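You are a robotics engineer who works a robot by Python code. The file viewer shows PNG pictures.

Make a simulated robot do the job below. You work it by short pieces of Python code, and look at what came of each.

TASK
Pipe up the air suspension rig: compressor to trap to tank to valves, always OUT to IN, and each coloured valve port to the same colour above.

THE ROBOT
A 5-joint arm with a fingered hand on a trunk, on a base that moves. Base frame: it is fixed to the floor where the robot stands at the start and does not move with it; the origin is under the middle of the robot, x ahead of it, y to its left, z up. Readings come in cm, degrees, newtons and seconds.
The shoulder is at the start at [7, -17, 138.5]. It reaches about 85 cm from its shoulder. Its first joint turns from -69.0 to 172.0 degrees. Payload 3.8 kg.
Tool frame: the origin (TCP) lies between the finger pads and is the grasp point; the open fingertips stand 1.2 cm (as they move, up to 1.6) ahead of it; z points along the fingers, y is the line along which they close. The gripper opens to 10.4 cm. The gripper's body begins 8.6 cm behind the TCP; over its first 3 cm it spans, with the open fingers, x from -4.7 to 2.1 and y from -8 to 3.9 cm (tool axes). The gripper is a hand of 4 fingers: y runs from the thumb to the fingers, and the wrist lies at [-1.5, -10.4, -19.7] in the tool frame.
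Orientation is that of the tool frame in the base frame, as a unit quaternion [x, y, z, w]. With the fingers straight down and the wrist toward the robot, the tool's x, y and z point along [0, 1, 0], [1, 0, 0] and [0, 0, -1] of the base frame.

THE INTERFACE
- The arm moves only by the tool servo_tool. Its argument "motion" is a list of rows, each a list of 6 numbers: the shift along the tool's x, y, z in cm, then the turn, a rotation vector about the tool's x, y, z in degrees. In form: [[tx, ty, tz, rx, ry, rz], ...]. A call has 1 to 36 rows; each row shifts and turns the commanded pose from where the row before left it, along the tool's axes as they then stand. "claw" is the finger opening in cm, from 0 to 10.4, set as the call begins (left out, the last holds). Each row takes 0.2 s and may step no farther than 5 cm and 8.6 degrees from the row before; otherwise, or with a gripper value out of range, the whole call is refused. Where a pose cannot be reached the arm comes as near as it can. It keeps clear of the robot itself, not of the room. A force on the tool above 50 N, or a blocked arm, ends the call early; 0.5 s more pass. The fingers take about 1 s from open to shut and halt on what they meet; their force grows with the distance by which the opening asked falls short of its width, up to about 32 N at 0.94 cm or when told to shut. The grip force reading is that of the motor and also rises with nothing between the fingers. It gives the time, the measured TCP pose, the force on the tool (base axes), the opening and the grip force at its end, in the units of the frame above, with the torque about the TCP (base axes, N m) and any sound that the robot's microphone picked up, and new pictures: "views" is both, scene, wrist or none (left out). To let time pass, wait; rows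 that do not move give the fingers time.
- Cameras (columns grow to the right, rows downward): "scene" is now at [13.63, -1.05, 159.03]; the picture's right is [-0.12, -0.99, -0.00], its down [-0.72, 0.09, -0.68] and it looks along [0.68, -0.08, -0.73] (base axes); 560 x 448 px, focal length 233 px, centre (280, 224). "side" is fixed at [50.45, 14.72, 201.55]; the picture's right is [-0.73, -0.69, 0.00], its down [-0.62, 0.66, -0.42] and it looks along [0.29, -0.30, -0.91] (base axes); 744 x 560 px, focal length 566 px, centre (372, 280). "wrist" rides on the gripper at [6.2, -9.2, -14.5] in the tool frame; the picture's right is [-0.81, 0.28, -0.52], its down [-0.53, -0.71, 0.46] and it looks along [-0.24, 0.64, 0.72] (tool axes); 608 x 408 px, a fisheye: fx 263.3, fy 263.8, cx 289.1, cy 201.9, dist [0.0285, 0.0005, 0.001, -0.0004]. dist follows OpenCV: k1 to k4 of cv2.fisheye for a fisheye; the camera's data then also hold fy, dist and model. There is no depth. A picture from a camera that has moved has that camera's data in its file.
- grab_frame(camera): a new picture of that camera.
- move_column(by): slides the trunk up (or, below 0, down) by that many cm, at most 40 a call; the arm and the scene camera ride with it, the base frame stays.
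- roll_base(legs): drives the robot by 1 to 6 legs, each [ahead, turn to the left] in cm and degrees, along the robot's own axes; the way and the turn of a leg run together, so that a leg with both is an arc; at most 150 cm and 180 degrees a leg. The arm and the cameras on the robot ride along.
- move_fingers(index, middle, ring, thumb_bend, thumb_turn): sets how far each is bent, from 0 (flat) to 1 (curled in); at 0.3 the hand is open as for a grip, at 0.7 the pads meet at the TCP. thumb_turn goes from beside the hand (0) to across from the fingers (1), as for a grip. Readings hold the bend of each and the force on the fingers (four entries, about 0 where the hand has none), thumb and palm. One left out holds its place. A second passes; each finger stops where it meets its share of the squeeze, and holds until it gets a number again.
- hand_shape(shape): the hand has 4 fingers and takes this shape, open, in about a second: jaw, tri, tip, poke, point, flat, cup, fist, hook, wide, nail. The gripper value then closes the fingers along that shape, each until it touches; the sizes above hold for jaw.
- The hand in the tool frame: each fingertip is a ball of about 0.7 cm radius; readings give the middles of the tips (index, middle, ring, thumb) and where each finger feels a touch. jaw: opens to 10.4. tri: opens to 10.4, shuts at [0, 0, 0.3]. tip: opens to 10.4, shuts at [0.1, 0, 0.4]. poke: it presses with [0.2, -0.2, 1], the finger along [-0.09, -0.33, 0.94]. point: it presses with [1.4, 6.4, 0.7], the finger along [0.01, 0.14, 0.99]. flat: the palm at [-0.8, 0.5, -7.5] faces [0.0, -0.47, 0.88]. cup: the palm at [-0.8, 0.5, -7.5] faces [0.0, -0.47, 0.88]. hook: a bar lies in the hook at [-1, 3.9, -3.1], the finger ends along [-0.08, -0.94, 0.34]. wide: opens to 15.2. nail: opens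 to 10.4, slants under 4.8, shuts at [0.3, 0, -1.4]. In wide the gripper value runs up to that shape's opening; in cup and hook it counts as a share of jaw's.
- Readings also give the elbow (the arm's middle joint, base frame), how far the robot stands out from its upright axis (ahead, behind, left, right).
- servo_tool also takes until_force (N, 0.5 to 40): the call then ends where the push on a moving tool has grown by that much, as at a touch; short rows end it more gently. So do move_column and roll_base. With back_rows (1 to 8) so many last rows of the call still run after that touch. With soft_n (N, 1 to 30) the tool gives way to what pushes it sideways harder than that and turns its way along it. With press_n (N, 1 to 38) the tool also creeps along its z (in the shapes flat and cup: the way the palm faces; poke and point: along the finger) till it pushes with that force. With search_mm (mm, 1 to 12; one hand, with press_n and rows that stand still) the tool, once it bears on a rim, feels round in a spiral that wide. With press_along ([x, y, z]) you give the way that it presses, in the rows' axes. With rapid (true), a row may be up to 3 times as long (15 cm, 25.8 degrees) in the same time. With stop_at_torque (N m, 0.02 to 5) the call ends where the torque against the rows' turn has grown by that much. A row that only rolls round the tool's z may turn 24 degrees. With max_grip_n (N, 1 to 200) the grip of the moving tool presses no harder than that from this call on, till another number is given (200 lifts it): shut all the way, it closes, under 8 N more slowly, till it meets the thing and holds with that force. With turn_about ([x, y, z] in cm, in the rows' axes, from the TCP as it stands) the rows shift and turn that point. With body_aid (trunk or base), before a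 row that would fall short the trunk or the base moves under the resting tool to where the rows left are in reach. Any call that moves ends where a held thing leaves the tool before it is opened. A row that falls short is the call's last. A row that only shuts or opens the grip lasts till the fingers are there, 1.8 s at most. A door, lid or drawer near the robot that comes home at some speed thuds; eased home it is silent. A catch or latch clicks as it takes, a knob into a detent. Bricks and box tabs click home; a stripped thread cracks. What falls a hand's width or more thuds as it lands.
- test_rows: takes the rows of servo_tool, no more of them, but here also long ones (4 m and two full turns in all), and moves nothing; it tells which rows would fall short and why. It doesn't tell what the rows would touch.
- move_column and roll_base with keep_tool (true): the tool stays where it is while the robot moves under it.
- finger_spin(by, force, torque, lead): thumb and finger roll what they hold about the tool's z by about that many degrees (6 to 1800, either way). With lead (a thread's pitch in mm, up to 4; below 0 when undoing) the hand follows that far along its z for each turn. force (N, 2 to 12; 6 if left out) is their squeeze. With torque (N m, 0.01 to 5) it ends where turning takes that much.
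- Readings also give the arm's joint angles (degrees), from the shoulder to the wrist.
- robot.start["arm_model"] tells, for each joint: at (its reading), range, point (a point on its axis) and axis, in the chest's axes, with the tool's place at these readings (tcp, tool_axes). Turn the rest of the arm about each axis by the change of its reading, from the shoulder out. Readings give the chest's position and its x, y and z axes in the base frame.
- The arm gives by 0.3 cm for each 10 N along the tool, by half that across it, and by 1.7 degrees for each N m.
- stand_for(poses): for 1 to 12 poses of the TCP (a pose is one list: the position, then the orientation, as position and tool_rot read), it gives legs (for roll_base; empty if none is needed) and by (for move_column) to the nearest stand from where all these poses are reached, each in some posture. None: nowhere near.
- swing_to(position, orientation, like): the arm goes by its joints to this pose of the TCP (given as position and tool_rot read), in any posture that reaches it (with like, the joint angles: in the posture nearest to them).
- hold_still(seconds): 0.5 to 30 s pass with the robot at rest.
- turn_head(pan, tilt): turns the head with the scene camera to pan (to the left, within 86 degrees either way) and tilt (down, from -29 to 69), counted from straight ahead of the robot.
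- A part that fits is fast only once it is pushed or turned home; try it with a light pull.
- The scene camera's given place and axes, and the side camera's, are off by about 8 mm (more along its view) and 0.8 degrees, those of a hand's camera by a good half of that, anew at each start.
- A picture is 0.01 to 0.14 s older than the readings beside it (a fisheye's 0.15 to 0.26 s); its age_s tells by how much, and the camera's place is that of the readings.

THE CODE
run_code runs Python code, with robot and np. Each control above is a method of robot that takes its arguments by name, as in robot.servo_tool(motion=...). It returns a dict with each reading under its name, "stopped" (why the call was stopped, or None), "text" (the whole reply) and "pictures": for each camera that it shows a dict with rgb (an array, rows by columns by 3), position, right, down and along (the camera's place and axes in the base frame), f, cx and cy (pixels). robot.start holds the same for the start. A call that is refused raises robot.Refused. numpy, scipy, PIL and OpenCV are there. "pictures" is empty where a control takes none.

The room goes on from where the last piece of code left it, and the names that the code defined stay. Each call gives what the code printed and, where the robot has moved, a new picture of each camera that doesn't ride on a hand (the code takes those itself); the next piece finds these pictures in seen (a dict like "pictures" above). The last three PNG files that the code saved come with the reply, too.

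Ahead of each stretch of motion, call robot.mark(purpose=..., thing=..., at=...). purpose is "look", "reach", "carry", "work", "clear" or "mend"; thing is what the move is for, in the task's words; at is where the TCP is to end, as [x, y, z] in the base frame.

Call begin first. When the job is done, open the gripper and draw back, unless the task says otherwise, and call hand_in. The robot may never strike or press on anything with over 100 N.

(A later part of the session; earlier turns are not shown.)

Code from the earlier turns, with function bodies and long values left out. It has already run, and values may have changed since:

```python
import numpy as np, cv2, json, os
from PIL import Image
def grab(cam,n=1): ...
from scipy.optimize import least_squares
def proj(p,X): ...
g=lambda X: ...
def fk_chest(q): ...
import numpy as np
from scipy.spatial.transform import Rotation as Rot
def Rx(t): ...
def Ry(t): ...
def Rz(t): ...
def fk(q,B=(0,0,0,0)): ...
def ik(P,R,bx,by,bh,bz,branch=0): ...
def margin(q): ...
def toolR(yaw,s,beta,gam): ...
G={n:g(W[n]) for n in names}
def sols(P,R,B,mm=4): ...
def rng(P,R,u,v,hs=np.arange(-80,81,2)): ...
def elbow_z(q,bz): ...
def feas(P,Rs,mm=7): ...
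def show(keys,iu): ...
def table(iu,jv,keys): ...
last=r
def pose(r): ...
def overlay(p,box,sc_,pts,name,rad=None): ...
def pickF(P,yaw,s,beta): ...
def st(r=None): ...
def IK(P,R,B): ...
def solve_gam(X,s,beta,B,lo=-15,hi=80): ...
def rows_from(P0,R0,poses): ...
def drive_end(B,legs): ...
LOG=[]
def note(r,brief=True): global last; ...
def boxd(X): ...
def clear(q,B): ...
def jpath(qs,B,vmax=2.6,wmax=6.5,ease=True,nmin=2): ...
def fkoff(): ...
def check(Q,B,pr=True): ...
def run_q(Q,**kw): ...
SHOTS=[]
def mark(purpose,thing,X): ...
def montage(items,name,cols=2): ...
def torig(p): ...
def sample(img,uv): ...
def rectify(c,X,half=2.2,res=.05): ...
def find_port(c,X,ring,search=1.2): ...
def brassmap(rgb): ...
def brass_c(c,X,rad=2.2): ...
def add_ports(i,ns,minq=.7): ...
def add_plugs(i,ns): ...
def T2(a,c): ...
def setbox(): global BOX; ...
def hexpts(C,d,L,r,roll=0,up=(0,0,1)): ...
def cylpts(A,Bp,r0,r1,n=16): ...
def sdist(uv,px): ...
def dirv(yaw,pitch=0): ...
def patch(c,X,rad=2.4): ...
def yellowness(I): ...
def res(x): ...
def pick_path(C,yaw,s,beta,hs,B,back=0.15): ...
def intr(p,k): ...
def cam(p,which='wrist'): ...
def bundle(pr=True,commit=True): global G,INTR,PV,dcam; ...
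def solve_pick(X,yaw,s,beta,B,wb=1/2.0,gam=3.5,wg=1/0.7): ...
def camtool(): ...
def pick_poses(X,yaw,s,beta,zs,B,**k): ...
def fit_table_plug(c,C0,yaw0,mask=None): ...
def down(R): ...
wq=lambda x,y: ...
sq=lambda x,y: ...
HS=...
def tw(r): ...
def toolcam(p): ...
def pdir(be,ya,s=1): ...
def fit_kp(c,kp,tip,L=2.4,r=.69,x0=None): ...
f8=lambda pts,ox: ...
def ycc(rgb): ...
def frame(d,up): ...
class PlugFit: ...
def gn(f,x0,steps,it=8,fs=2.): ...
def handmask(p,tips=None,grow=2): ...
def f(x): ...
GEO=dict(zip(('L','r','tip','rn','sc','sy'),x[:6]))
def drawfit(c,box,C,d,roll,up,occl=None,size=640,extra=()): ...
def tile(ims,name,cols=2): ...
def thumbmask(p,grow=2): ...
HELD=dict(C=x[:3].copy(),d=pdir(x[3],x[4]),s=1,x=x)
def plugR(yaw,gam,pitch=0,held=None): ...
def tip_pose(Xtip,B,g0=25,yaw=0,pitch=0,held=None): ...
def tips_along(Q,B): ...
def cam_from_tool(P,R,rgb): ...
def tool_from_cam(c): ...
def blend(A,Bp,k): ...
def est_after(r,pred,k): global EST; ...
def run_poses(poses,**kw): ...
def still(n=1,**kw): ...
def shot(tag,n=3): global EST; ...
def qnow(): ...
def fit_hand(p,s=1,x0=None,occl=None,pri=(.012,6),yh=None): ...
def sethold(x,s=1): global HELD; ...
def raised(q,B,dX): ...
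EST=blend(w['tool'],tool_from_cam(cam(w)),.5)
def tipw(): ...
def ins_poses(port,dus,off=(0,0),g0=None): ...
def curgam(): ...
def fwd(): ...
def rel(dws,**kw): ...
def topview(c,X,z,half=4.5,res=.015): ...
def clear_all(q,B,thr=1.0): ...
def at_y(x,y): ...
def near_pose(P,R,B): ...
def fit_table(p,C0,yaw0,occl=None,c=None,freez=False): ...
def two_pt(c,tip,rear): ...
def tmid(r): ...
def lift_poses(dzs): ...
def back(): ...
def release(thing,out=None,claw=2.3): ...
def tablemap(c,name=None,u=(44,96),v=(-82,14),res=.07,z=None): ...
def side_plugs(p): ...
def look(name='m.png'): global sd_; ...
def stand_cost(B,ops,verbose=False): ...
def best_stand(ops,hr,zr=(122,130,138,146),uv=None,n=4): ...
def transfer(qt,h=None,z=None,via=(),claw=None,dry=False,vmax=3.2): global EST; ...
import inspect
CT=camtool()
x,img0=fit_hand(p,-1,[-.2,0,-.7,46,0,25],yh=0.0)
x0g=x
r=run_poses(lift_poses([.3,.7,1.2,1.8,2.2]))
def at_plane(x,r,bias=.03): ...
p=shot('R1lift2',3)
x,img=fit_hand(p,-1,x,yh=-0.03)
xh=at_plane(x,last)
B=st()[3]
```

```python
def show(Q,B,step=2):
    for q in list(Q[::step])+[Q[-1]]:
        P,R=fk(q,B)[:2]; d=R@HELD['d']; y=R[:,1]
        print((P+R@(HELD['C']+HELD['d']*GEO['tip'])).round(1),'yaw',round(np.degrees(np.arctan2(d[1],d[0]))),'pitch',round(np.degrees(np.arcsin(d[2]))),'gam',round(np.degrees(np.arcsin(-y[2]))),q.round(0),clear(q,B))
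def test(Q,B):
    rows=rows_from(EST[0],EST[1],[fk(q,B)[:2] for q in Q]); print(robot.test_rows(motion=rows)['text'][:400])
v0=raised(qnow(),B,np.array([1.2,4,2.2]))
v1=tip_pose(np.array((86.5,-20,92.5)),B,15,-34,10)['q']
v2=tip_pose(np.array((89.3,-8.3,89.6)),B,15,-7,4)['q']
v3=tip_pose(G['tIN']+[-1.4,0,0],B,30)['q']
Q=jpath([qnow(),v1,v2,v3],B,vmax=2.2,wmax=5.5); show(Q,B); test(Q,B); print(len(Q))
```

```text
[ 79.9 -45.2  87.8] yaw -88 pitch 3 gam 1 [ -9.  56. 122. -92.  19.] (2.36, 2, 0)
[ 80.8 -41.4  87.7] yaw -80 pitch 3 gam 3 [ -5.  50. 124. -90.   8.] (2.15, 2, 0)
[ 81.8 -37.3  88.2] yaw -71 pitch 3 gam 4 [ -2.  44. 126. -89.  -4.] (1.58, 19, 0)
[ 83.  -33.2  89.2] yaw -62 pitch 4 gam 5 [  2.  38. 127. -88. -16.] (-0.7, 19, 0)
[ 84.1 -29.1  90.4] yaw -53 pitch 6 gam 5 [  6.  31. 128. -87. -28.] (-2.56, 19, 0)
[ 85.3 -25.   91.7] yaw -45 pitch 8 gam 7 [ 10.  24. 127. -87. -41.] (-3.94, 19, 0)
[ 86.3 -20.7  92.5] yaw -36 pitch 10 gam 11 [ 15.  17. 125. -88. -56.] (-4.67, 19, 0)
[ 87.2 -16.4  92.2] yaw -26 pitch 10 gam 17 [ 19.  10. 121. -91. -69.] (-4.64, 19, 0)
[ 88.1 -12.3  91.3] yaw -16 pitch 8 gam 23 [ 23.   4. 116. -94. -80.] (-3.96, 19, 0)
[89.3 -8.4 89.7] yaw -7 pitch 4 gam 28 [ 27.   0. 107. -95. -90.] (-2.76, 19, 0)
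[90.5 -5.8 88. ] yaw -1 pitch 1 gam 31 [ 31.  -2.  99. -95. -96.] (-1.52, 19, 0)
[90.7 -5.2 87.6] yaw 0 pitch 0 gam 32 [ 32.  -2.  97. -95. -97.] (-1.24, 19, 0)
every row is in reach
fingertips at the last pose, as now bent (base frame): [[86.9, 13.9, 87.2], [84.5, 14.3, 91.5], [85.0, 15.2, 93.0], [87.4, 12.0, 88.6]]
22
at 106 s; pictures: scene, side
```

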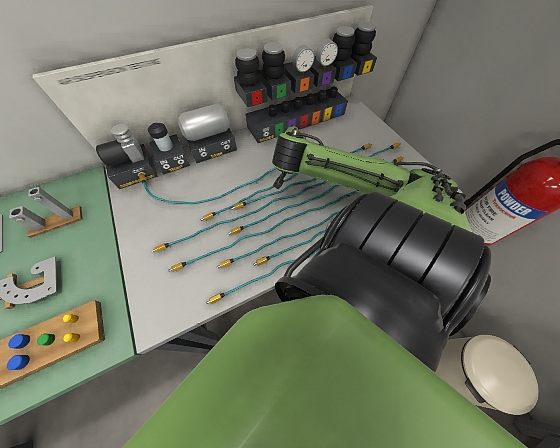

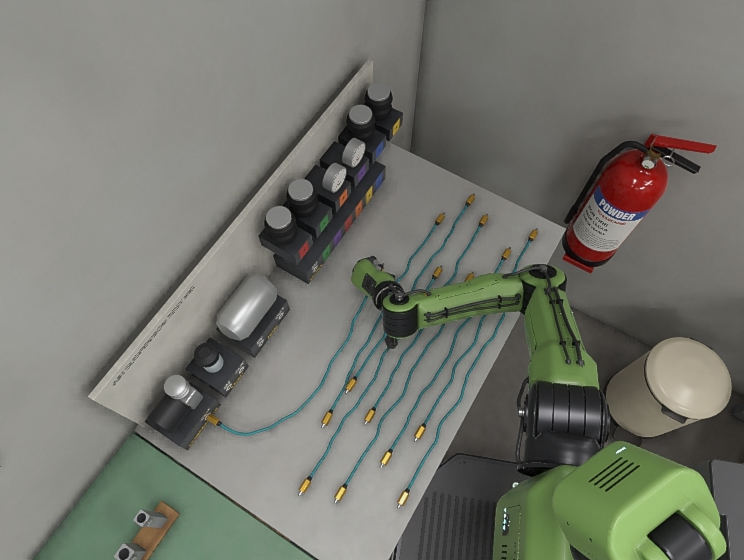

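```python
print([fk(q,B)[2].round(1).tolist() for q in Q[::4]])
for h in (22.3,28,34):
  for z in (118.2,122,126,130,136):
    Bt=np.array([B[0],B[1],h,z]); s_=''
    for X,yw,pt in [((86.5,-20,92.5),-34,10),(G['tIN']+[-1.4,0,0],0,0),(G['tIN']+[1,0,0],0,0)]:
        o=tip_pose(np.array(X,float),Bt,20,yw,pt)
        s_+=' | None' if o is None else f" | g{o['gam']:.0f} {o['q'].round(0)} {clear(o['q'],Bt)} Ez{fk(o['q'],Bt)[2][2]:.0f}"
    print(h,z,s_)
```

```text
[[47.6, -51.2, 99.0], [47.9, -46.1, 93.6], [49.1, -39.1, 89.5], [50.9, -30.0, 87.4], [52.6, -21.4, 88.1], [55.0, -16.5, 90.5]]
22.3 118.2  | g11 [ 15.  16. 125. -88. -58.] (-4.65, 19, 0) Ez87 | g32 [ 32.  -2.  97. -95. -97.] (-1.16, 19, 0) Ez91 | g33 [ 35.  -1.  90. -92. -97.] (0.11, 19, 0) Ez92
22.3 122  | g9 [  9.  16. 122. -78. -55.] (-1.78, 19, 0) Ez90 | g32 [ 29.  -2.  94. -89. -97.] (0.66, 2, 0) Ez94 | g33 [ 32.  -1.  87. -86. -98.] (0.38, 7, 3) Ez95
22.3 126  | g6 [  4.  16. 118. -67. -52.] (2.11, 19, 0) Ez94 | g32 [ 26.  -2.  89. -82. -97.] (0.65, 2, 0) Ez97 | g33 [ 30.  -1.  83. -80. -98.] (0.38, 7, 3) Ez98
22.3 130  | g2 [ -0.  16. 113. -54. -50.] (6.12, 2, 7) Ez97 | g32 [ 24.  -2.  84. -75. -97.] (0.65, 2, 0) Ez100 | g34 [ 28.  -1.  77. -72. -98.] (0.38, 7, 3) Ez102
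22.3 136  | g-4 [ -4.  15. 102. -34. -47.] (6.29, 2, 7) Ez103 | g33 [ 23.  -2.  74. -63. -97.] (0.64, 2, 0) Ez106 | g34 [ 28.  -1.  66. -61. -98.] (0.38, 7, 3) Ez107
28 118.2  | g19 [ 15.  23. 125. -97. -54.] (-3.2, 19, 0) Ez89 | g37 [ 30.   4. 100. -98. -94.] (-1.63, 19, 0) Ez90 | g38 [ 33.   5.  93. -96. -95.] (-0.42, 19, 0) Ez92
28 122  | g16 [  8.  24. 123. -86. -50.] (-0.31, 19, 0) Ez92 | g36 [ 27.   4.  96. -92. -94.] (0.33, 1, 0) Ez93 | g38 [ 30.   5.  90. -90. -95.] (0.24, 1, 0) Ez94
28 126  | g10 [  1.  25. 120. -71. -43.] (3.3, 19, 0) Ez95 | g36 [ 24.   4.  92. -85. -94.] (0.35, 1, 0) Ez96 | g37 [ 28.   5.  86. -83. -94.] (0.26, 1, 0) Ez97
28 130  | None | g36 [ 22.   4.  87. -77. -93.] (0.37, 1, 0) Ez100 | g37 [ 26.   5.  81. -75. -94.] (0.28, 1, 0) Ez101
28 136  | None | g36 [ 21.   4.  77. -66. -93.] (0.4, 1, 0) Ez105 | g37 [ 25.   4.  70. -64. -94.] (0.32, 1, 0) Ez107
34 118.2  | g30 [  15.   30.  124. -107.  -53.] (-1.35, 19, 0) Ez91 | g42 [  28.   11.  102. -102.  -91.] (-1.78, 19, 0) Ez90 | g43 [ 31.  12.  96. -99. -93.] (-0.66, 19, 0) Ez91
34 122  | g27 [  9.  31. 122. -98. -48.] (1.53, 19, 0) Ez94 | g42 [ 25.  11.  99. -95. -90.] (-0.07, 1, 0) Ez93 | g43 [ 28.  12.  93. -93. -92.] (-0.16, 1, 0) Ez94
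34 126  | g20 [  1.  32. 121. -84. -40.] (5.19, 19, 0) Ez97 | g41 [ 22.  11.  95. -88. -90.] (-0.03, 1, 0) Ez96 | g42 [ 25.  11.  89. -86. -91.] (-0.12, 1, 0) Ez97
34 130  | None | g40 [ 20.  10.  90. -81. -89.] (0.02, 1, 0) Ez100 | g41 [ 23.  11.  84. -79. -90.] (-0.06, 1, 0) Ez101
34 136  | None | g39 [ 18.  10.  81. -69. -88.] (0.11, 1, 0) Ez105 | g40 [ 22.  10.  74. -67. -89.] (0.02, 1, 0) Ez106
at 106 s; pictures: none, as the robot has not moved
```

```python
r=note(robot.move_column(by=7.5)); EST=st()[:2]; tw(r)
p=shot('R1up',2)
x,img=fit_hand(p,-1,x,yh=-0.03); xh=at_plane(x,last); print(xh); 
Image.fromarray(img).save('f.png')
sethold(xh,-1); B=st()[3]
v1=tip_pose(np.array((86.8,-20,94.2)),B,10,-33,9)['q']
v2=tip_pose(np.array((89.3,-8.3,90.2)),B,15,-7,4)['q']
v3=tip_pose(G['tIN']+[-1.4,0,0],B,30)['q']
Q=jpath([qnow(),v1,v2,v3],B,vmax=2.2,wmax=5.5); show(Q,B); print(len(Q))
```

```text
t=107.8 stop=None P=[ 79.83 -44.67  94.65] q=[-10.4  57.8 121.2 -91.3  21.7] B=[ 24.01 -12.04  22.32 125.82] F=[ 0.5  0.5 -0.4] w=0.71 gf=14.5 {'touch': [[0.15, 0.6, -1.06], None, None, [0.12, -0.75, -1.24]]}
   touch w [array([ 80.34, -43.73,  95.26]), None, None, array([ 78.99, -43.75,  95.41])] balls [array([ 80.78, -43.39,  95.36]), array([ 78.42, -43.59,  95.49])] ff [12.4, 0.0, 0.1, 0.0, 12.4, 0.1]
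R1up C [ 0.22 -0.12 -0.82] beta,yaw,roll [47.4 -2.5 21.8] tip [-1.26 -0.22  0.79] cost/n 5.21 thumb (np.float64(294.0), np.float64(262.0))
[ 0.2  -0.1  -0.78 47.42 -2.47 21.77]
[ 80.1 -45.3  94.7] yaw -85 pitch -1 gam 0 [-10.  57. 121. -90.  20.] (6.96, 1, 11)
[ 81.4 -41.8  93.2] yaw -76 pitch -3 gam 0 [-10.  53. 122. -83.  14.] (6.87, 1, 11)
[ 82.6 -37.6  92.3] yaw -66 pitch -4 gam -1 [ -9.  48. 122. -75.   6.] (6.94, 1, 11)
[ 83.7 -33.2  92.1] yaw -56 pitch -4 gam -4 [ -8.  43. 123. -67.  -2.] (6.78, 1, 8)
[ 84.7 -28.8  92.5] yaw -47 pitch -1 gam -7 [ -7.  37. 123. -61. -12.] (6.88, 1, 8)
[ 85.6 -24.5  93.5] yaw -40 pitch 3 gam -8 [ -4.  29. 122. -56. -25.] (4.89, 19, 0)
[ 86.7 -20.4  94.2] yaw -34 pitch 9 gam -4 [ -0.  20. 121. -56. -43.] (2.85, 19, 0)
[ 87.5 -16.8  93.7] yaw -27 pitch 10 gam 5 [  5.  12. 118. -63. -60.] (1.57, 19, 0)
[ 88.  -13.4  92.7] yaw -19 pitch 9 gam 14 [ 11.   6. 113. -70. -73.] (1.28, 19, 0)
[ 88.8 -10.   91.2] yaw -11 pitch 6 gam 22 [ 16.   2. 107. -75. -84.] (1.88, 19, 0)
[90.  -6.7 88.9] yaw -3 pitch 2 gam 28 [ 21.  -1.  98. -77. -93.] (2.11, 1, 0)
[90.7 -5.2 87.6] yaw 0 pitch 0 gam 30 [ 23.  -2.  92. -77. -97.] (0.74, 1, 0)
[90.7 -5.2 87.6] yaw 0 pitch 0 gam 30 [ 23.  -2.  92. -77. -97.] (0.74, 1, 0)
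23
at 108 s; pictures: scene, side, f.png
```

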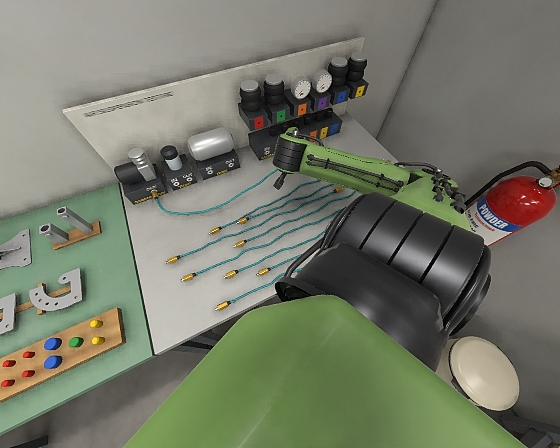

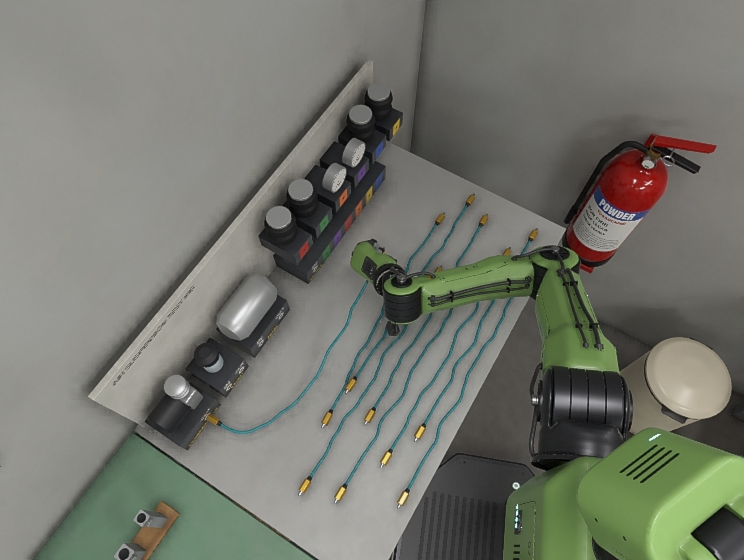

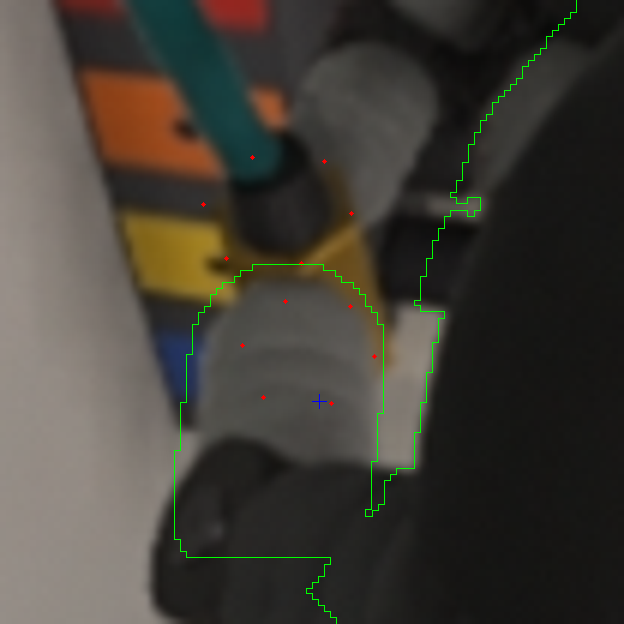

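```python
xh=np.array([0.04,-0.09,-0.8,43.5,-5.2,22.5]); sethold(xh,-1)
o1=tip_pose(np.array((86.8,-22,93.4)),B,10,-39,4); v1=o1['q']
v2=tip_pose(np.array((89.5,-8.6,90.4)),B,15,-9,4)['q']
v3=tip_pose(G['tIN']+[-1.4,0,0],B,30)['q']
Q=jpath([qnow(),v1,v2,v3],B,vmax=2.2,wmax=5.5); show(Q,B,3); m=check(Q,B); test(Q,B)
assert m>.5
r=run_q(Q); tw(r)
p=shot('R1pre',3)
x,img=fit_hand(p,-1,xh,yh=-0.05); print(at_plane(x,last))
Image.fromarray(img).save('f.png')
Image.fromarray(p['rgb']).resize((1216,816),Image.LANCZOS).save('w.png')
```

```text
[ 79.9 -45.4  95. ] yaw -88 pitch 4 gam 1 [ -9.  56. 121. -91.  19.] (7.02, 1, 11)
[ 81.6 -39.8  93.6] yaw -76 pitch 3 gam 7 [ -2.  44. 121. -89.  -1.] (6.89, 1, 11)
[ 83.6 -33.6  93.2] yaw -63 pitch 2 gam 11 [  4.  34. 120. -88. -20.] (5.87, 19, 0)
[ 85.6 -27.2  93.3] yaw -50 pitch 3 gam 13 [  9.  24. 118. -86. -38.] (3.68, 19, 0)
[ 87.1 -20.7  93.4] yaw -36 pitch 4 gam 16 [ 13.  15. 115. -85. -55.] (2.56, 19, 0)
[ 88.2 -14.1  92.6] yaw -22 pitch 5 gam 21 [ 17.   6. 110. -83. -73.] (2.38, 19, 0)
[89.7 -8.  90. ] yaw -8 pitch 4 gam 28 [ 22.   0.  99. -82. -89.] (3.09, 2, 0)
[90.7 -5.2 87.6] yaw 0 pitch 0 gam 32 [ 26.  -2.  89. -82. -97.] (0.64, 2, 0)
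[90.7 -5.2 87.6] yaw 0 pitch 0 gam 32 [ 26.  -2.  89. -82. -97.] (0.64, 2, 0)
rows 22 minclear (0.64, 2, 0) at 21 margin 21.0
 tcp [[80.0, -43.8, 94.3], [81.3, -38.2, 92.9], [82.9, -32.1, 92.5], [84.5, -26.0, 92.7], [85.8, -19.8, 92.7], [86.7, -13.5, 91.9], [88.1, -8.0, 89.4], [89.1, -5.4, 87.1]] [89.08 -5.41 87.06]
every row is in reach
fingertips at the last pose, as now bent (base frame): [[86.9, 14.0, 87.2], [84.5, 14.5, 91.5], [85.0, 15.4, 93.0], [87.4, 12.1, 88.6]]
t=112.7 stop=None P=[89.07 -5.39 87.1 ] q=[ 26.1  -1.9  89.4 -82.1 -97. ] B=[ 23.98 -12.    22.32 125.82] F=[ 0.  -0.4  0.5] w=0.71 gf=14.6 {'touch': [[0.07, 0.51, -1.06], None, None, [0.18, -0.81, -1.21]], "joints allow a turn about the tool's z of": [20.0, 0.0]}
   err [-0.01  0.02  0.04] [ 0.05 -0.18 -0.13]
   touch w [array([88.25, -4.63, 87.47]), None, None, array([88.18, -5.74, 88.21])] balls [array([87.78, -4.29, 87.29]), array([87.83, -6.15, 88.56])] ff [14.8, 0.1, 0.0, 0.0, 14.6, 0.0]
R1pre C [ 0.01 -0.1  -0.81] beta,yaw,roll [31.8 -1.4 35.5] tip [-1.85 -0.15  0.34] cost/n 0.41 thumb (np.float64(293.0), np.float64(262.0))
[ 0.05 -0.15 -0.9  31.83 -1.38 35.49]
at 113 s; pictures: scene, side, f.png, w.png
```

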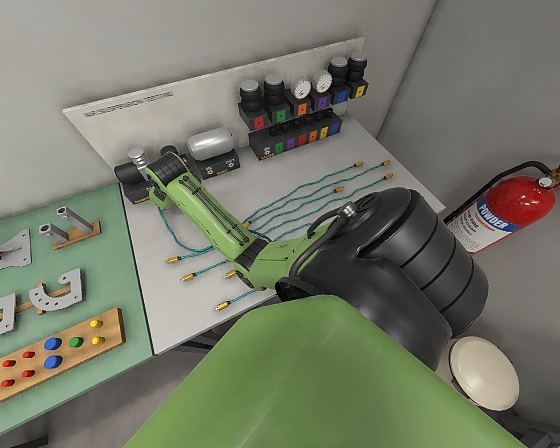

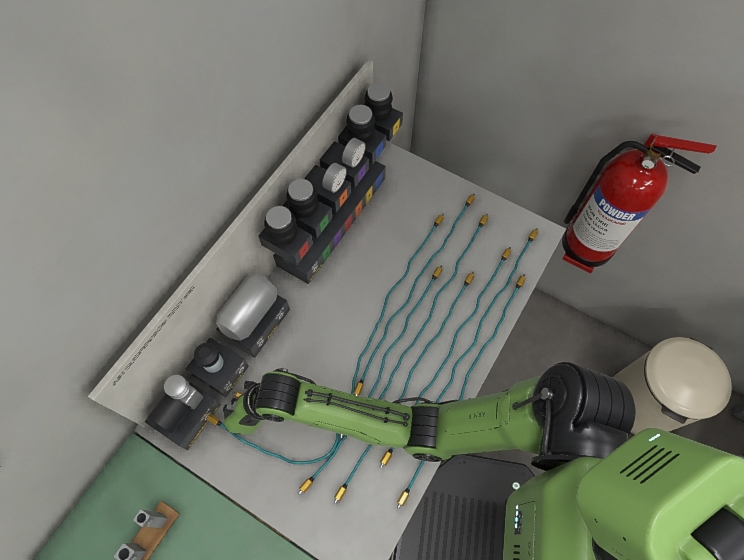

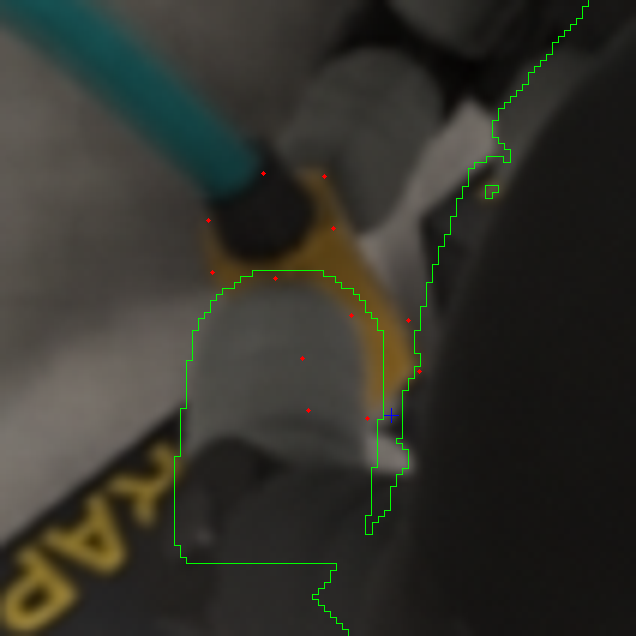

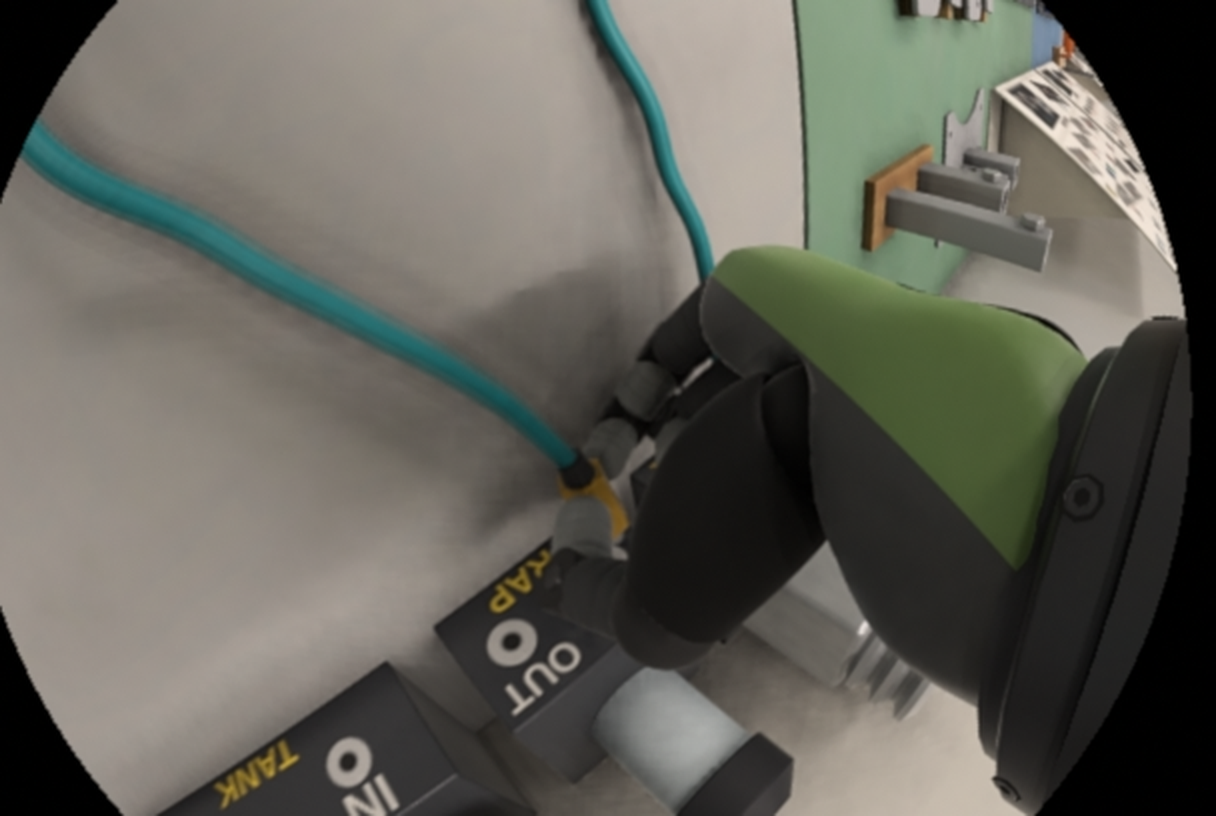

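```python
for r_ in LOG[-32:-6]:
    try:
        P,R,q,B_=st(r_); print(r_['time_s'],(r_['stopped'] or '')[:20],P,g(r_['force']).round(1),r_.get('mean force') and g(r_['mean force']).round(1),r_['grip_width'],r_['grasp_force'],r_.get('heard'),tmid(r_) if tmid(r_) is None else (P+R@tmid(r_)).round(2))
    except Exception as e: print(e)
xh=np.array([0.04,-0.13,-0.87,31.8,-1.4,35.5]); B=st()[3]
for be in (32,36,40,44):
    h=dict(C=xh[:3],d=pdir(be,-1.4,-1),s=-1); o=tip_pose(G['tIN']+[1,0,0],B,30,held=h); print(be,round(o['gam'],1),o['q'].round(0),clear(o['q'],B),clear_all(o['q'],B,.8), [(o['P']+o['R']@HS[k,:3]).round(1) for k in (7,8)])
```

```text
49.3  [90.05  1.97 86.86] [-2.9 -0.2  0.5] [-3.3  0.1  0. ] 0.59 25.1 None [89.89  1.73 87.78]
51.3  [90.05  1.97 86.86] [-2.7  0.7 -0.4] [-3.4  0.3  0.2] 0.59 25.0 None [89.9   1.75 87.82]
55.8  [83.59 -1.24 84.91] [0.6 0.2 1.2] None 0.72 4.7 None [83.58 -1.04 86.03]
57.1  [83.61 -1.32 84.8 ] [-0.7 -0.3 -0.5] [0.  0.2 0. ] 2.32 0.1 None None
58.6  [83.54 -0.7  84.73] [0.3 0.5 2.6] None 2.32 0.1 None None
59.5  [83.57 -0.71 84.71] [0.  0.5 2.2] [-0.8  0.1  2.5] 2.32 0.1 None None
60.5  [83.57 -0.57 84.6 ] [1.  0.3 3.5] None 2.35 0.0 None [83.39 -1.15 85.1 ]
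61.7  [83.49 -0.53 84.56] [ 1.1 -0.8  4.4] [ 1.  -0.2  3.3] 2.42 0.0 None [83.35 -1.15 85.11]
62.8  [83.43 -0.55 84.46] [-0.5  0.1  2.6] [-0.1 -0.2  2.8] 1.1 8.4 None [83.18 -1.03 85.65]
64.4  [83.2  -0.5  86.74] [-0.5 -0.3 -0.9] None 0.72 5.6 None [83.06 -0.62 87.76]
65.7  [83.45 -0.48 84.75] [-0.7  0.2  2.6] None 0.7 7.1 None [83.27 -0.59 85.82]
67.2  [83.54 -0.47 84.79] [-0.4  0.3 -0.5] [0.1 0.1 0.8] 2.23 0.0 None None
68.3  [83.35 -0.7  84.46] [-0.7 -0.2  4.7] [-0.7  0.   4.4] 2.26 0.1 None [83.35 -1.39 84.97]
70.1  [83.35 -0.73 84.47] [-1.4  0.2  3.9] [-0.7  0.   3.4] 0.84 31.9 None [83.23 -0.99 85.66]
71.7  [83.23 -0.66 86.92] [-0.4 -1.   0.7] None 0.76 14.2 None [83.06 -0.88 88.09]
75.7  [88.61  2.22 86.37] [ 0.7 -0.6 -0.4] None 0.76 14.1 None [88.51  1.59 87.38]
78.4 stopped in row 11: t [89.74  1.98 86.45] [1.4 0.4 0.5] None 0.67 19.1 None [89.71  1.54 87.37]
79.7  [89.96  1.96 86.54] [-5.2 -1.   1.7] [-3.4 -0.6  0.8] 0.59 31.8 None [89.92  1.65 87.42]
81.4  [90.35  1.92 86.62] [-10.5  -0.5   0.6] [-10.1   0.2   0.4] 0.58 32.1 None [90.31  1.42 87.6 ]
83.3  [90.72  1.84 86.64] [-16.8  -0.1   3. ] [-15.1   0.3   2.1] 0.53 32.1 snap [90.54  1.46 87.46]
84.8  [90.69  1.99 86.63] [ 5.2 -2.6  0.3] [ 1.3 -1.   0.2] 0.48 32.3 None [90.61  1.64 87.45]
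87.0  [90.69  2.03 86.65] [0.3 0.6 0.8] [ 0.9 -0.7 -0.2] 2.25 0.0 None None
88.8  [86.75 -0.2  90.47] [-0.3 -0.  -0.7] None 2.24 0.0 None None
93.9  [ 87.92 -19.26 117.26] [0.3 0.4 0.2] None 2.32 0.1 None None
95.9  [ 79.29 -44.73 117.23] [-0.9 -0.2  0.7] None 2.32 0.1 None None
99.5  [ 79.45 -44.77  89.71] [-0.1 -0.5  0.3] None 2.32 0.1 None None
32 30.6 [ 35.  -1.  76. -85. -87.] (-0.69, 7, 3) [(2, 0, 0.75), (4, 3, 0.74), (7, 3, -0.69), (8, 5, -0.18)] [array([91.8, -1. , 89.7]), array([91.5, -3.1, 90.9])]
36 30.4 [ 33.  -1.  79. -82. -89.] (-0.41, 7, 3) [(2, 0, 0.72), (7, 3, -0.41), (8, 5, 0.1)] [array([91.6, -1. , 89.7]), array([91.2, -3.1, 90.9])]
40 30.3 [ 31.  -1.  82. -80. -91.] (-0.13, 7, 3) [(1, 0, 0.79), (2, 0, 0.68), (7, 3, -0.13), (8, 5, 0.36)] [array([91.3, -0.9, 89.8]), array([90.9, -3.1, 90.9])]
44 30.4 [ 28.  -1.  85. -77. -94.] (0.16, 7, 3) [(1, 0, 0.65), (2, 0, 0.63), (7, 3, 0.16), (8, 5, 0.63)] [array([91. , -0.9, 89.8]), array([90.6, -3.1, 90.9])]
at 113 s; pictures: none, as the robot has not moved
```

```python
p=shot('R1pre2',6); i=len(SHOTS)-1
c=cam(p)
for n in ('tOUT','kIN'):
    uv,ql,d=find_port(c,G[n],True); print(n,uv.round(1),round(ql,2),d)
print('cam-tool',tool_from_cam(c)[0],'EST',EST[0],'read',st()[0])
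occ=thumbmask(p); ims=[]
for y0,pr in ((-8,30),(0,30),(6,30)):
    x0=xh.copy(); x0[4]=y0
    x,img=fit_hand(p,-1,x0,occl=occ,pri=(.012,pr),yh=-.12); ims.append(cv2.resize(img,(450,450)))
s1=grab('side',4); s2=grab('scene',4)
def zoom(pp,which,X,h=22,sc_=10):
    cc=cam(pp,which); uv=proj(cc,X); u0,v0=int(uv[0])-h,int(uv[1])-h
    I=cv2.resize(pp['rgb'][v0:v0+2*h,u0:u0+2*h],None,fx=sc_,fy=sc_,interpolation=cv2.INTER_CUBIC); cv2.drawMarker(I,tuple(int(a) for a in (uv-[u0,v0])*sc_),(255,0,0),cv2.MARKER_CROSS,12,1); return cv2.resize(I,(450,450))
sethold(xh,-1)
Image.fromarray(np.vstack([np.hstack(ims),np.hstack([zoom(s1,'side',tipw()),zoom(s2,'scene',tipw()),cv2.resize(np.clip(p['rgb'][215:290,265:340]*2.,0,255).astype(np.uint8),(450,450),interpolation=cv2.INTER_CUBIC)])])).save('f.png')
```

```text
tOUT [256.1 321.1] 0.78 [ 0.   -0.07 -0.09]
kIN [174.5 381. ] 0.82 [ 0.   -0.12 -0.06]
cam-tool [89.17 -5.29 87.07] EST [89.13 -5.33 87.07] read [89.07 -5.39 87.1 ]
R1pre2 C [ 0.03 -0.17 -0.99] beta,yaw,roll [24.5  1.6 27.9] tip [-1.96 -0.11 -0.08] cost/n 0.75 thumb (np.float64(294.0), np.float64(262.0))
R1pre2 C [ 0.02 -0.16 -0.97] beta,yaw,roll [24.4  1.4 27.9] tip [-1.98 -0.1  -0.07] cost/n 0.75 thumb (np.float64(294.0), np.float64(262.0))
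R1pre2 C [ 0.01 -0.14 -0.94] beta,yaw,roll [24.5  1.5 27.4] tip [-1.99 -0.08 -0.04] cost/n 0.75 thumb (np.float64(294.0), np.float64(262.0))
at 117 s; pictures: f.png
```

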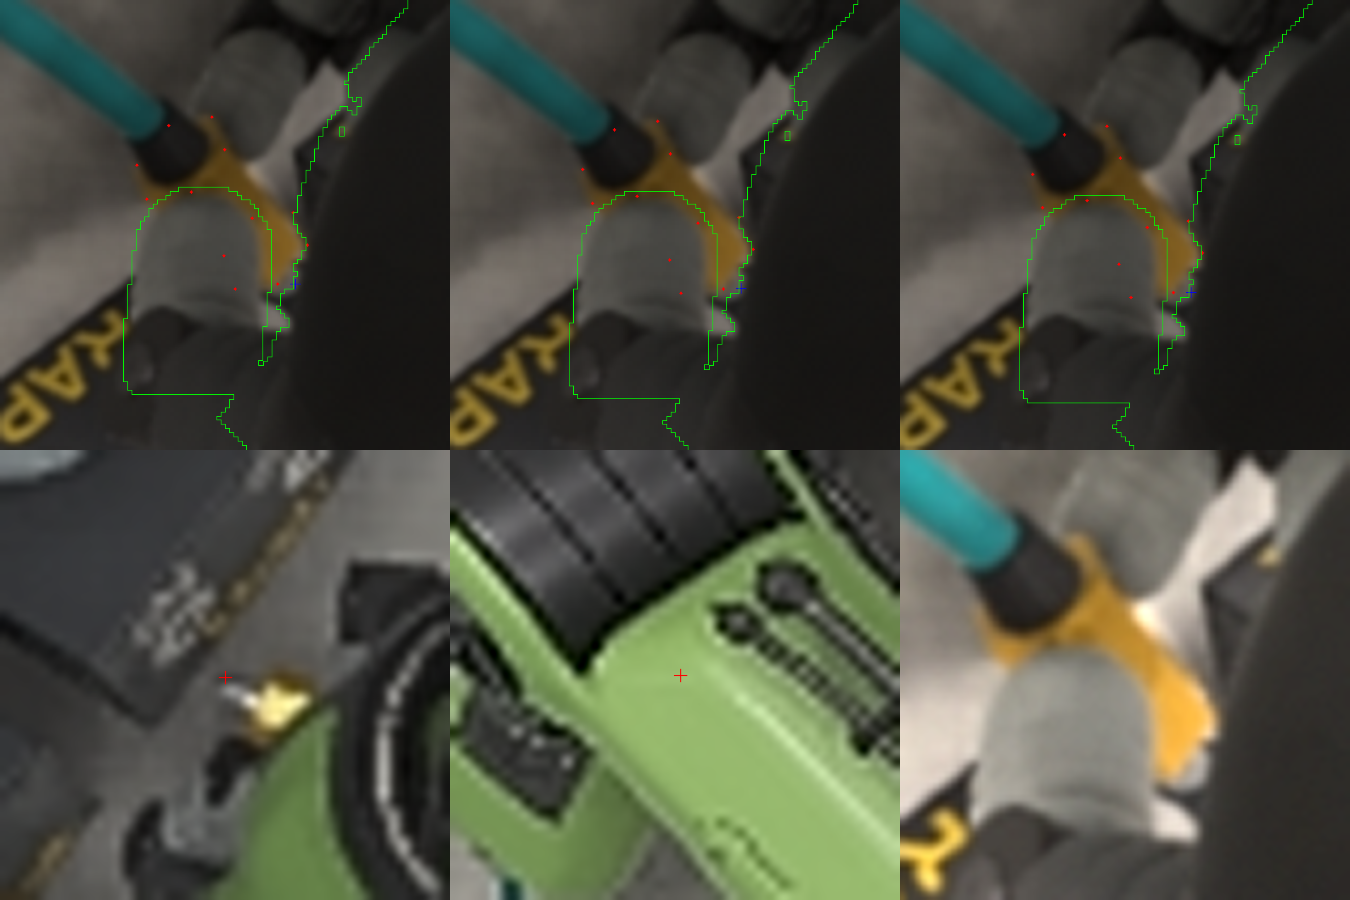

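```python
p=shot('R1pre3',2); occ=thumbmask(p)
x,img=fit_hand(p,-1,[0,-.14,-.95,22,1,28],occl=occ,pri=(.012,30),yh=-.12)
r=still(1) if False else None
Image.fromarray(img).save('f.png')
print(p.get('age_s'))
```

```text
R1pre3 C [ 0.03 -0.16 -0.99] beta,yaw,roll [24.1  2.  28.2] tip [-1.97 -0.08 -0.1 ] cost/n 0.77 thumb (np.float64(294.0), np.float64(262.0))
0.206
at 117 s; pictures: f.png
```

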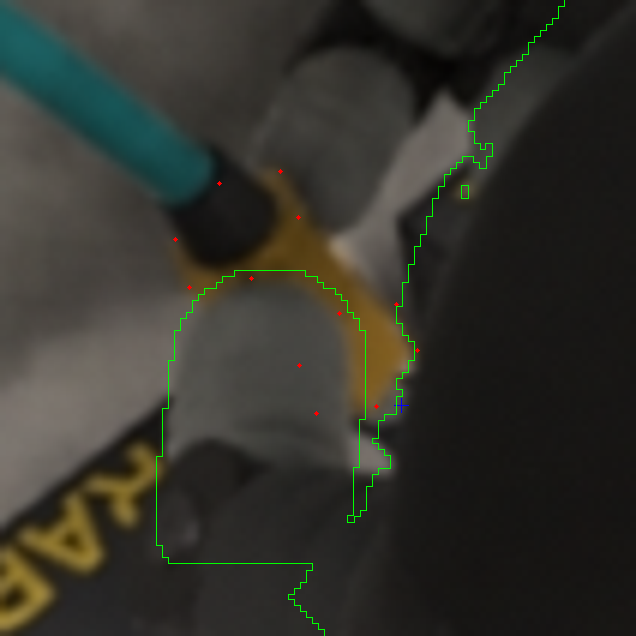

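```python
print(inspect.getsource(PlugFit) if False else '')
sethold(x,-1); d=EST[1]@HELD['d']; print('tip',tipw(),'dir',d,'ray',(tipw()-cam(p)['position'])/np.linalg.norm(tipw()-cam(p)['position']))
s1=grab('side',8); cs=cam(s1,'side')
def zoomdraw(pp,cc,C,d,h=16,sc_=24,extra=()):
    uv=proj(cc,C+d*1.2); u0,v0=int(uv[0])-h,int(uv[1])-h
    I=cv2.resize(np.clip(pp['rgb'][v0:v0+2*h,u0:u0+2*h]*1.3,0,255).astype(np.uint8),None,fx=sc_,fy=sc_,interpolation=cv2.INTER_CUBIC)
    f=lambda X:tuple(int(a) for a in (proj(cc,X)-[u0,v0])*sc_)
    vr=(C-cc['position']); n=np.cross(d,vr); n/=np.linalg.norm(n)
    for t0,t1,rr in ((-1.2,1.2,.68),(1.2,2.19,.25)):
        cv2.polylines(I,[np.array([f(C+d*t0+n*rr),f(C+d*t1+n*rr),f(C+d*t1-n*rr),f(C+d*t0-n*rr)])],True,(255,0,0),1)
    for X in extra: cv2.drawMarker(I,f(X),(0,255,0),cv2.MARKER_CROSS,14,1)
    return I
C=EST[0]+EST[1]@HELD['C']
I1=zoomdraw(s1,cs,C,d,extra=[G['tIN'],G['tOUT']])
I2=zoomdraw(s1,cs,G['cOUT']-[1.19,0,0],np.array([1.,0,0]),extra=[G['cOUT']])
Image.fromarray(np.hstack([I1,I2])).save('f.png')
```

```text
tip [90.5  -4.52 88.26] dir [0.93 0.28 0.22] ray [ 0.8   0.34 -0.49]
at 117 s; pictures: f.png
```

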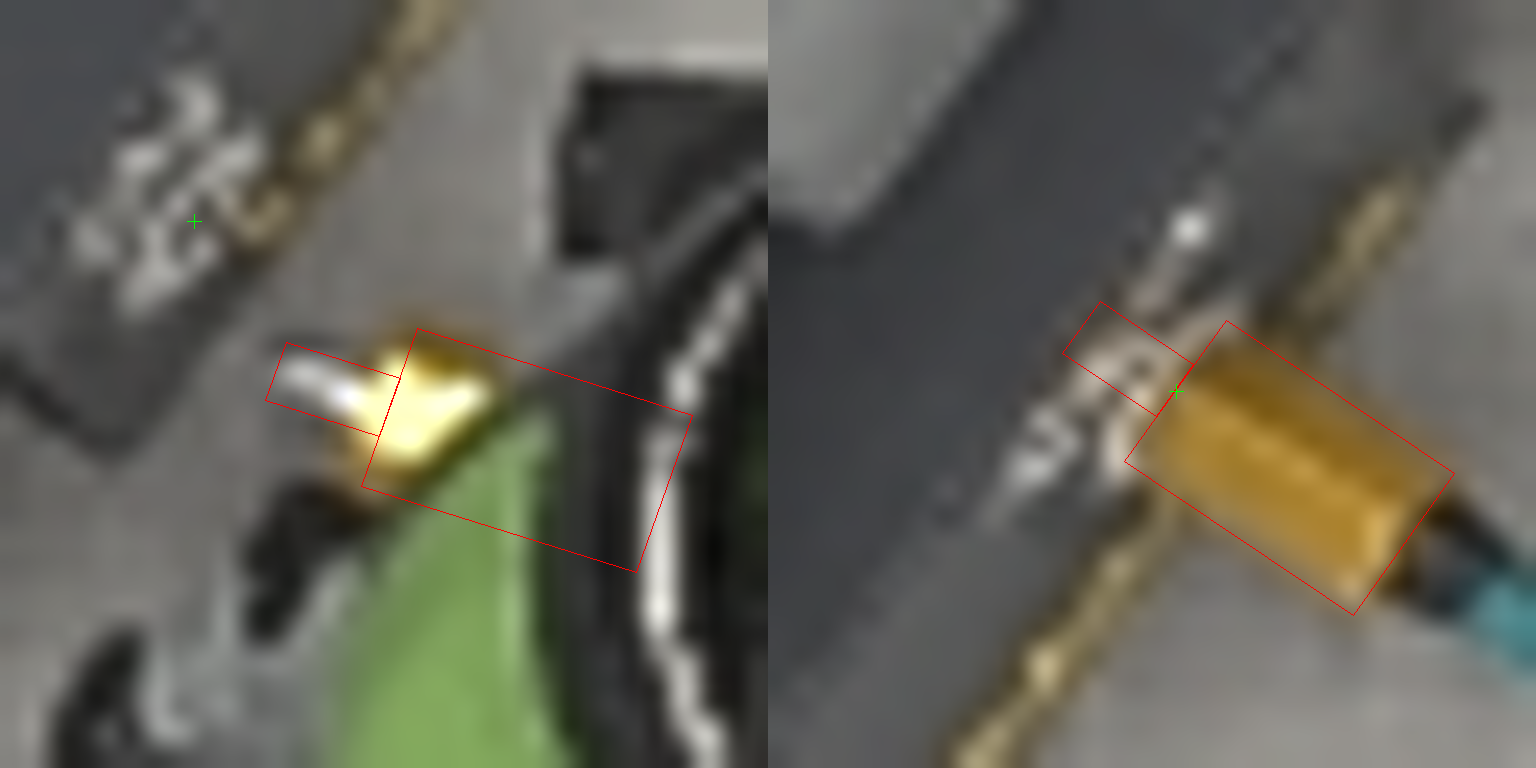

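```python
def S_pose(Xs,B,Rref=None,t=None):
    """pose on the arm's manifold with the nipple-ball centre at Xs, orientation nearest Rref"""
    Rref=EST[1] if Rref is None else Rref; T=HELD['C']+HELD['d']*(GEO['tip']-.25 if t is None else t)
    def mk(x):
        Rn=Rot.from_rotvec(np.radians(x)).as_matrix()@Rref; return Xs-Rn@T,Rn
    so=least_squares(lambda x:np.r_[x*[.3,1,1],IK(*mk(x),B)[1]*30],np.zeros(3)); P,R=mk(so.x); return dict(P=P,R=R,q=IK(P,R,B)[0],x=so.x)
B=st()[3]
for rv in ([0,0,0],[0,4,0],[0,6,0],[0,0,-5],[0,4,-4]):
    o=S_pose(G['tIN']+[.1,0,0],B,Rot.from_rotvec(np.radians(rv)).as_matrix()@EST[1]); print(rv,o['x'].round(1),o['R']@HELD['d'],o['q'].round(0),clear_all(o['q'],B,.9))
P,R=EST; print([(P+R@HS[k,:3]).round(2) for k in (1,2)],[(P+R@np.array(t)).round(2) for t in last['fingertips']])
```

```text
[0, 0, 0] [-1.6 -0.1 -0.1] [0.94 0.28 0.21] [ 29.  -1.  84. -80. -98.] [(1, 0, -0.05), (2, 0, -0.02), (7, 3, 0.75)]
[0, 4, 0] [-3.1 -0.1 -0.2] [0.95 0.28 0.14] [ 32.  -1.  81. -84. -97.] [(1, 0, 0.15), (2, 0, 0.12), (7, 3, 0.63), (8, 5, 0.84)]
[0, 6, 0] [-3.8 -0.1 -0.2] [0.95 0.28 0.1 ] [ 33.  -1.  79. -86. -97.] [(1, 0, 0.25), (2, 0, 0.19), (7, 3, 0.57), (8, 5, 0.74)]
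[0, 0, -5] [1.8 0.1 0.1] [0.96 0.19 0.23] [ 29.  -1.  84. -78. -92.] [(1, 0, 0.22), (2, 0, 0.13), (7, 3, 0.42), (8, 5, 0.89)]
[0, 4, -4] [-0.6 -0.  -0. ] [0.97 0.21 0.15] [ 31.  -1.  81. -83. -93.] [(1, 0, 0.32), (2, 0, 0.21), (7, 3, 0.37), (8, 5, 0.72)]
[array([85.9 , -0.45, 86.68]), array([87.46, -2.3 , 86.51])] [array([87.84, -4.22, 87.26]), array([85.73, -3.09, 91.56]), array([86.44, -2.43, 92.9 ]), array([87.9 , -6.08, 88.54])]
at 117 s; pictures: none, as the robot has not moved
```

```python
o=S_pose(G['tIN']+[-.75,0,0],B,Rot.from_rotvec(np.radians([0,4,-4])).as_matrix()@EST[1])
Q=jpath([qnow(),o['q']],B,vmax=.5,wmax=2); check(Q,B)
r=run_q(Q+[Q[-1]]*2); tw(r)
def measure(tag,x0,ports=(),n=3,pri=30):
    p=shot(tag,n); c=cam(p); t=tmid(last)
    x,img=fit_hand(p,HELD['s'],x0,pri=(.012,pri),yh=(t[1]+.03) if t is not None else -.08)
    for n_ in ports:
        uv,ql,d=find_port(c,G[n_],n_[0] not in 'lu'); print('  ',n_,uv.round(1),round(ql,2),d)
    print('   cam-tool',tool_from_cam(c)[0],'EST',EST[0],'read',st()[0])
    sethold(x,HELD['s']); print('   tip',tipw(),'dir',EST[1]@HELD['d'])
    return x,img,p
x,img,p=measure('R1pre4',x,('tOUT','kIN'))
Image.fromarray(img).save('f.png')
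```

```text
rows 5 minclear (0.23, 2, 0) at 4 margin 21.1
 tcp [[89.3, -5.4, 87.0], [89.5, -5.5, 86.8], [89.8, -5.7, 86.7], [90.0, -5.8, 86.6], [90.1, -5.9, 86.5]] [90.1  -5.88 86.55]
t=118.0 stop=None P=[89.97 -5.87 86.42] q=[ 29.8  -1.   83.6 -83.9 -92.7] B=[ 23.98 -12.    22.32 125.82] F=[ 0.4 -0.3  0.3] w=0.75 gf=14.4 {'mean force': [0.11, -0.33, -0.32], 'touch': [[0.18, 0.53, -1.19], None, None, [0.36, -0.85, -1.46]], "joints allow a turn about the tool's z of": [10.0, 0.0]}
   err [-0.13  0.01 -0.13] [-0.18  0.19  0.11]
   touch w [array([89.06, -5.03, 86.87]), None, None, array([88.85, -6.16, 87.7 ])] balls [array([88.8 , -4.64, 86.68]), array([88.86, -6.47, 88.02])] ff [11.2, 0.0, 0.0, 0.0, 11.1, 0.0]
R1pre4 C [-0.01 -0.13 -0.88] beta,yaw,roll [22.1 -0.6 22.5] tip [-2.04 -0.15 -0.06] cost/n 0.28 thumb (np.float64(294.0), np.float64(261.0))
   tOUT [267.5 316.6] 0.78 [ 0.    0.02 -0.07]
   kIN [185.3 382.5] 0.81 [ 0.   -0.04 -0.02]
   cam-tool [90.04 -5.76 86.54] EST [90.05 -5.84 86.52] read [89.97 -5.87 86.42]
   tip [91.63 -5.18 87.64] dir [0.96 0.19 0.2 ]
at 118 s; pictures: scene, side, f.png
```

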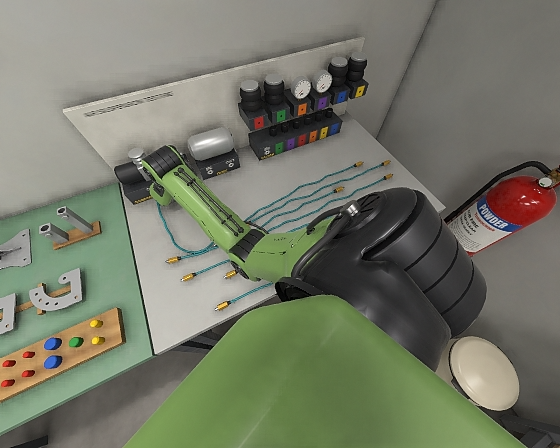

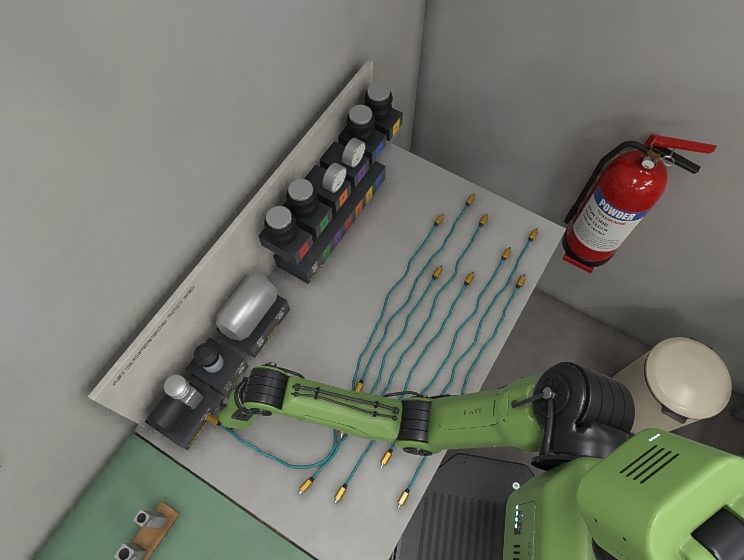

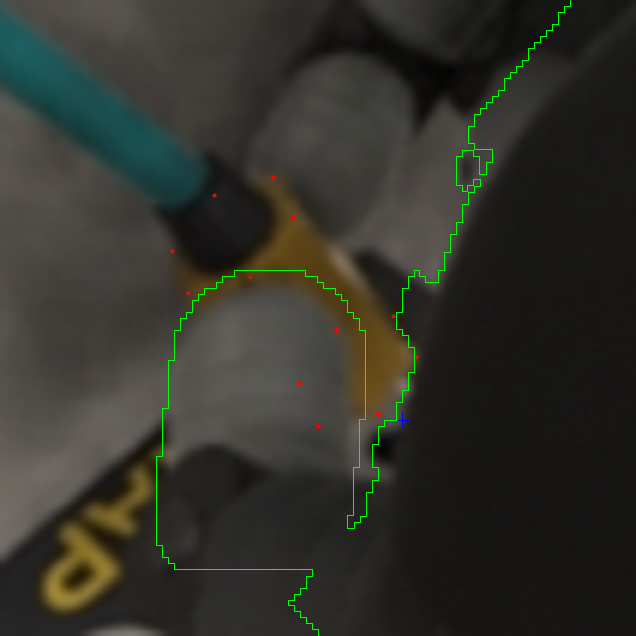

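```python
mark('work','plug into trap IN',EST[0]+[1.5,.5,.5])
def Snow(): return EST[0]+EST[1]@(HELD['C']+HELD['d']*(GEO['tip']-.25))
S0=Snow(); R0=EST[1].copy()
ps=[S_pose(np.array([S0[0]+du,G['tIN'][1],G['tIN'][2]]),B,R0) for du in np.arange(.13,.92,.13)]
r=run_poses([(o['P'],o['R']) for o in ps],until_force=2); tw(r); print('S',Snow())
x,img,p=measure('R1in',x,('tOUT',),n=2); print('S',Snow())
Image.fromarray(img).save('f.png')
```

```text
t=118.4 stop=None P=[90.13 -6.07 86.51] q=[ 29.9  -0.9  83.7 -84.  -92.7] B=[ 23.97 -12.    22.32 125.82] F=[ 0.7 -0.8  0.6] w=0.75 gf=14.2 {'touch': [[0.25, 0.42, -1.15], None, None, [0.24, -0.78, -1.34]], 'out of reach, approached as far as the arm can': "row 1 (row 1: the arm can't take that pose from this posture; short by 0.1 cm and 7.0 degrees)", "joints allow a turn about the tool's z of": [20.0, 0.0]}
   err [-0.84 -0.11 -0.09] [7.15 0.36 0.32]
   touch w [array([89.19, -5.36, 86.96]), None, None, array([89.17, -6.3 , 87.73])] balls [array([88.96, -4.83, 86.77]), array([89.01, -6.66, 88.11])] ff [11.2, 0.0, 0.0, 0.1, 11.3, 0.1]
S [91.55 -5.44 87.59]
R1in C [ 0.01 -0.16 -0.92] beta,yaw,roll [21.7 -0.9 21.5] tip [-2.02 -0.19 -0.11] cost/n 0.38 thumb (np.float64(294.0), np.float64(261.0))
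   tOUT [267.6 316.6] 0.8 [ 0.   -0.04  0.1 ]
   cam-tool [90.1  -5.82 86.66] EST [90.17 -5.97 86.57] read [90.13 -6.07 86.51]
   tip [91.7  -5.33 87.74] dir [0.96 0.19 0.21]
S [91.47 -5.38 87.69]
at 118 s; pictures: scene, side, f.png
```

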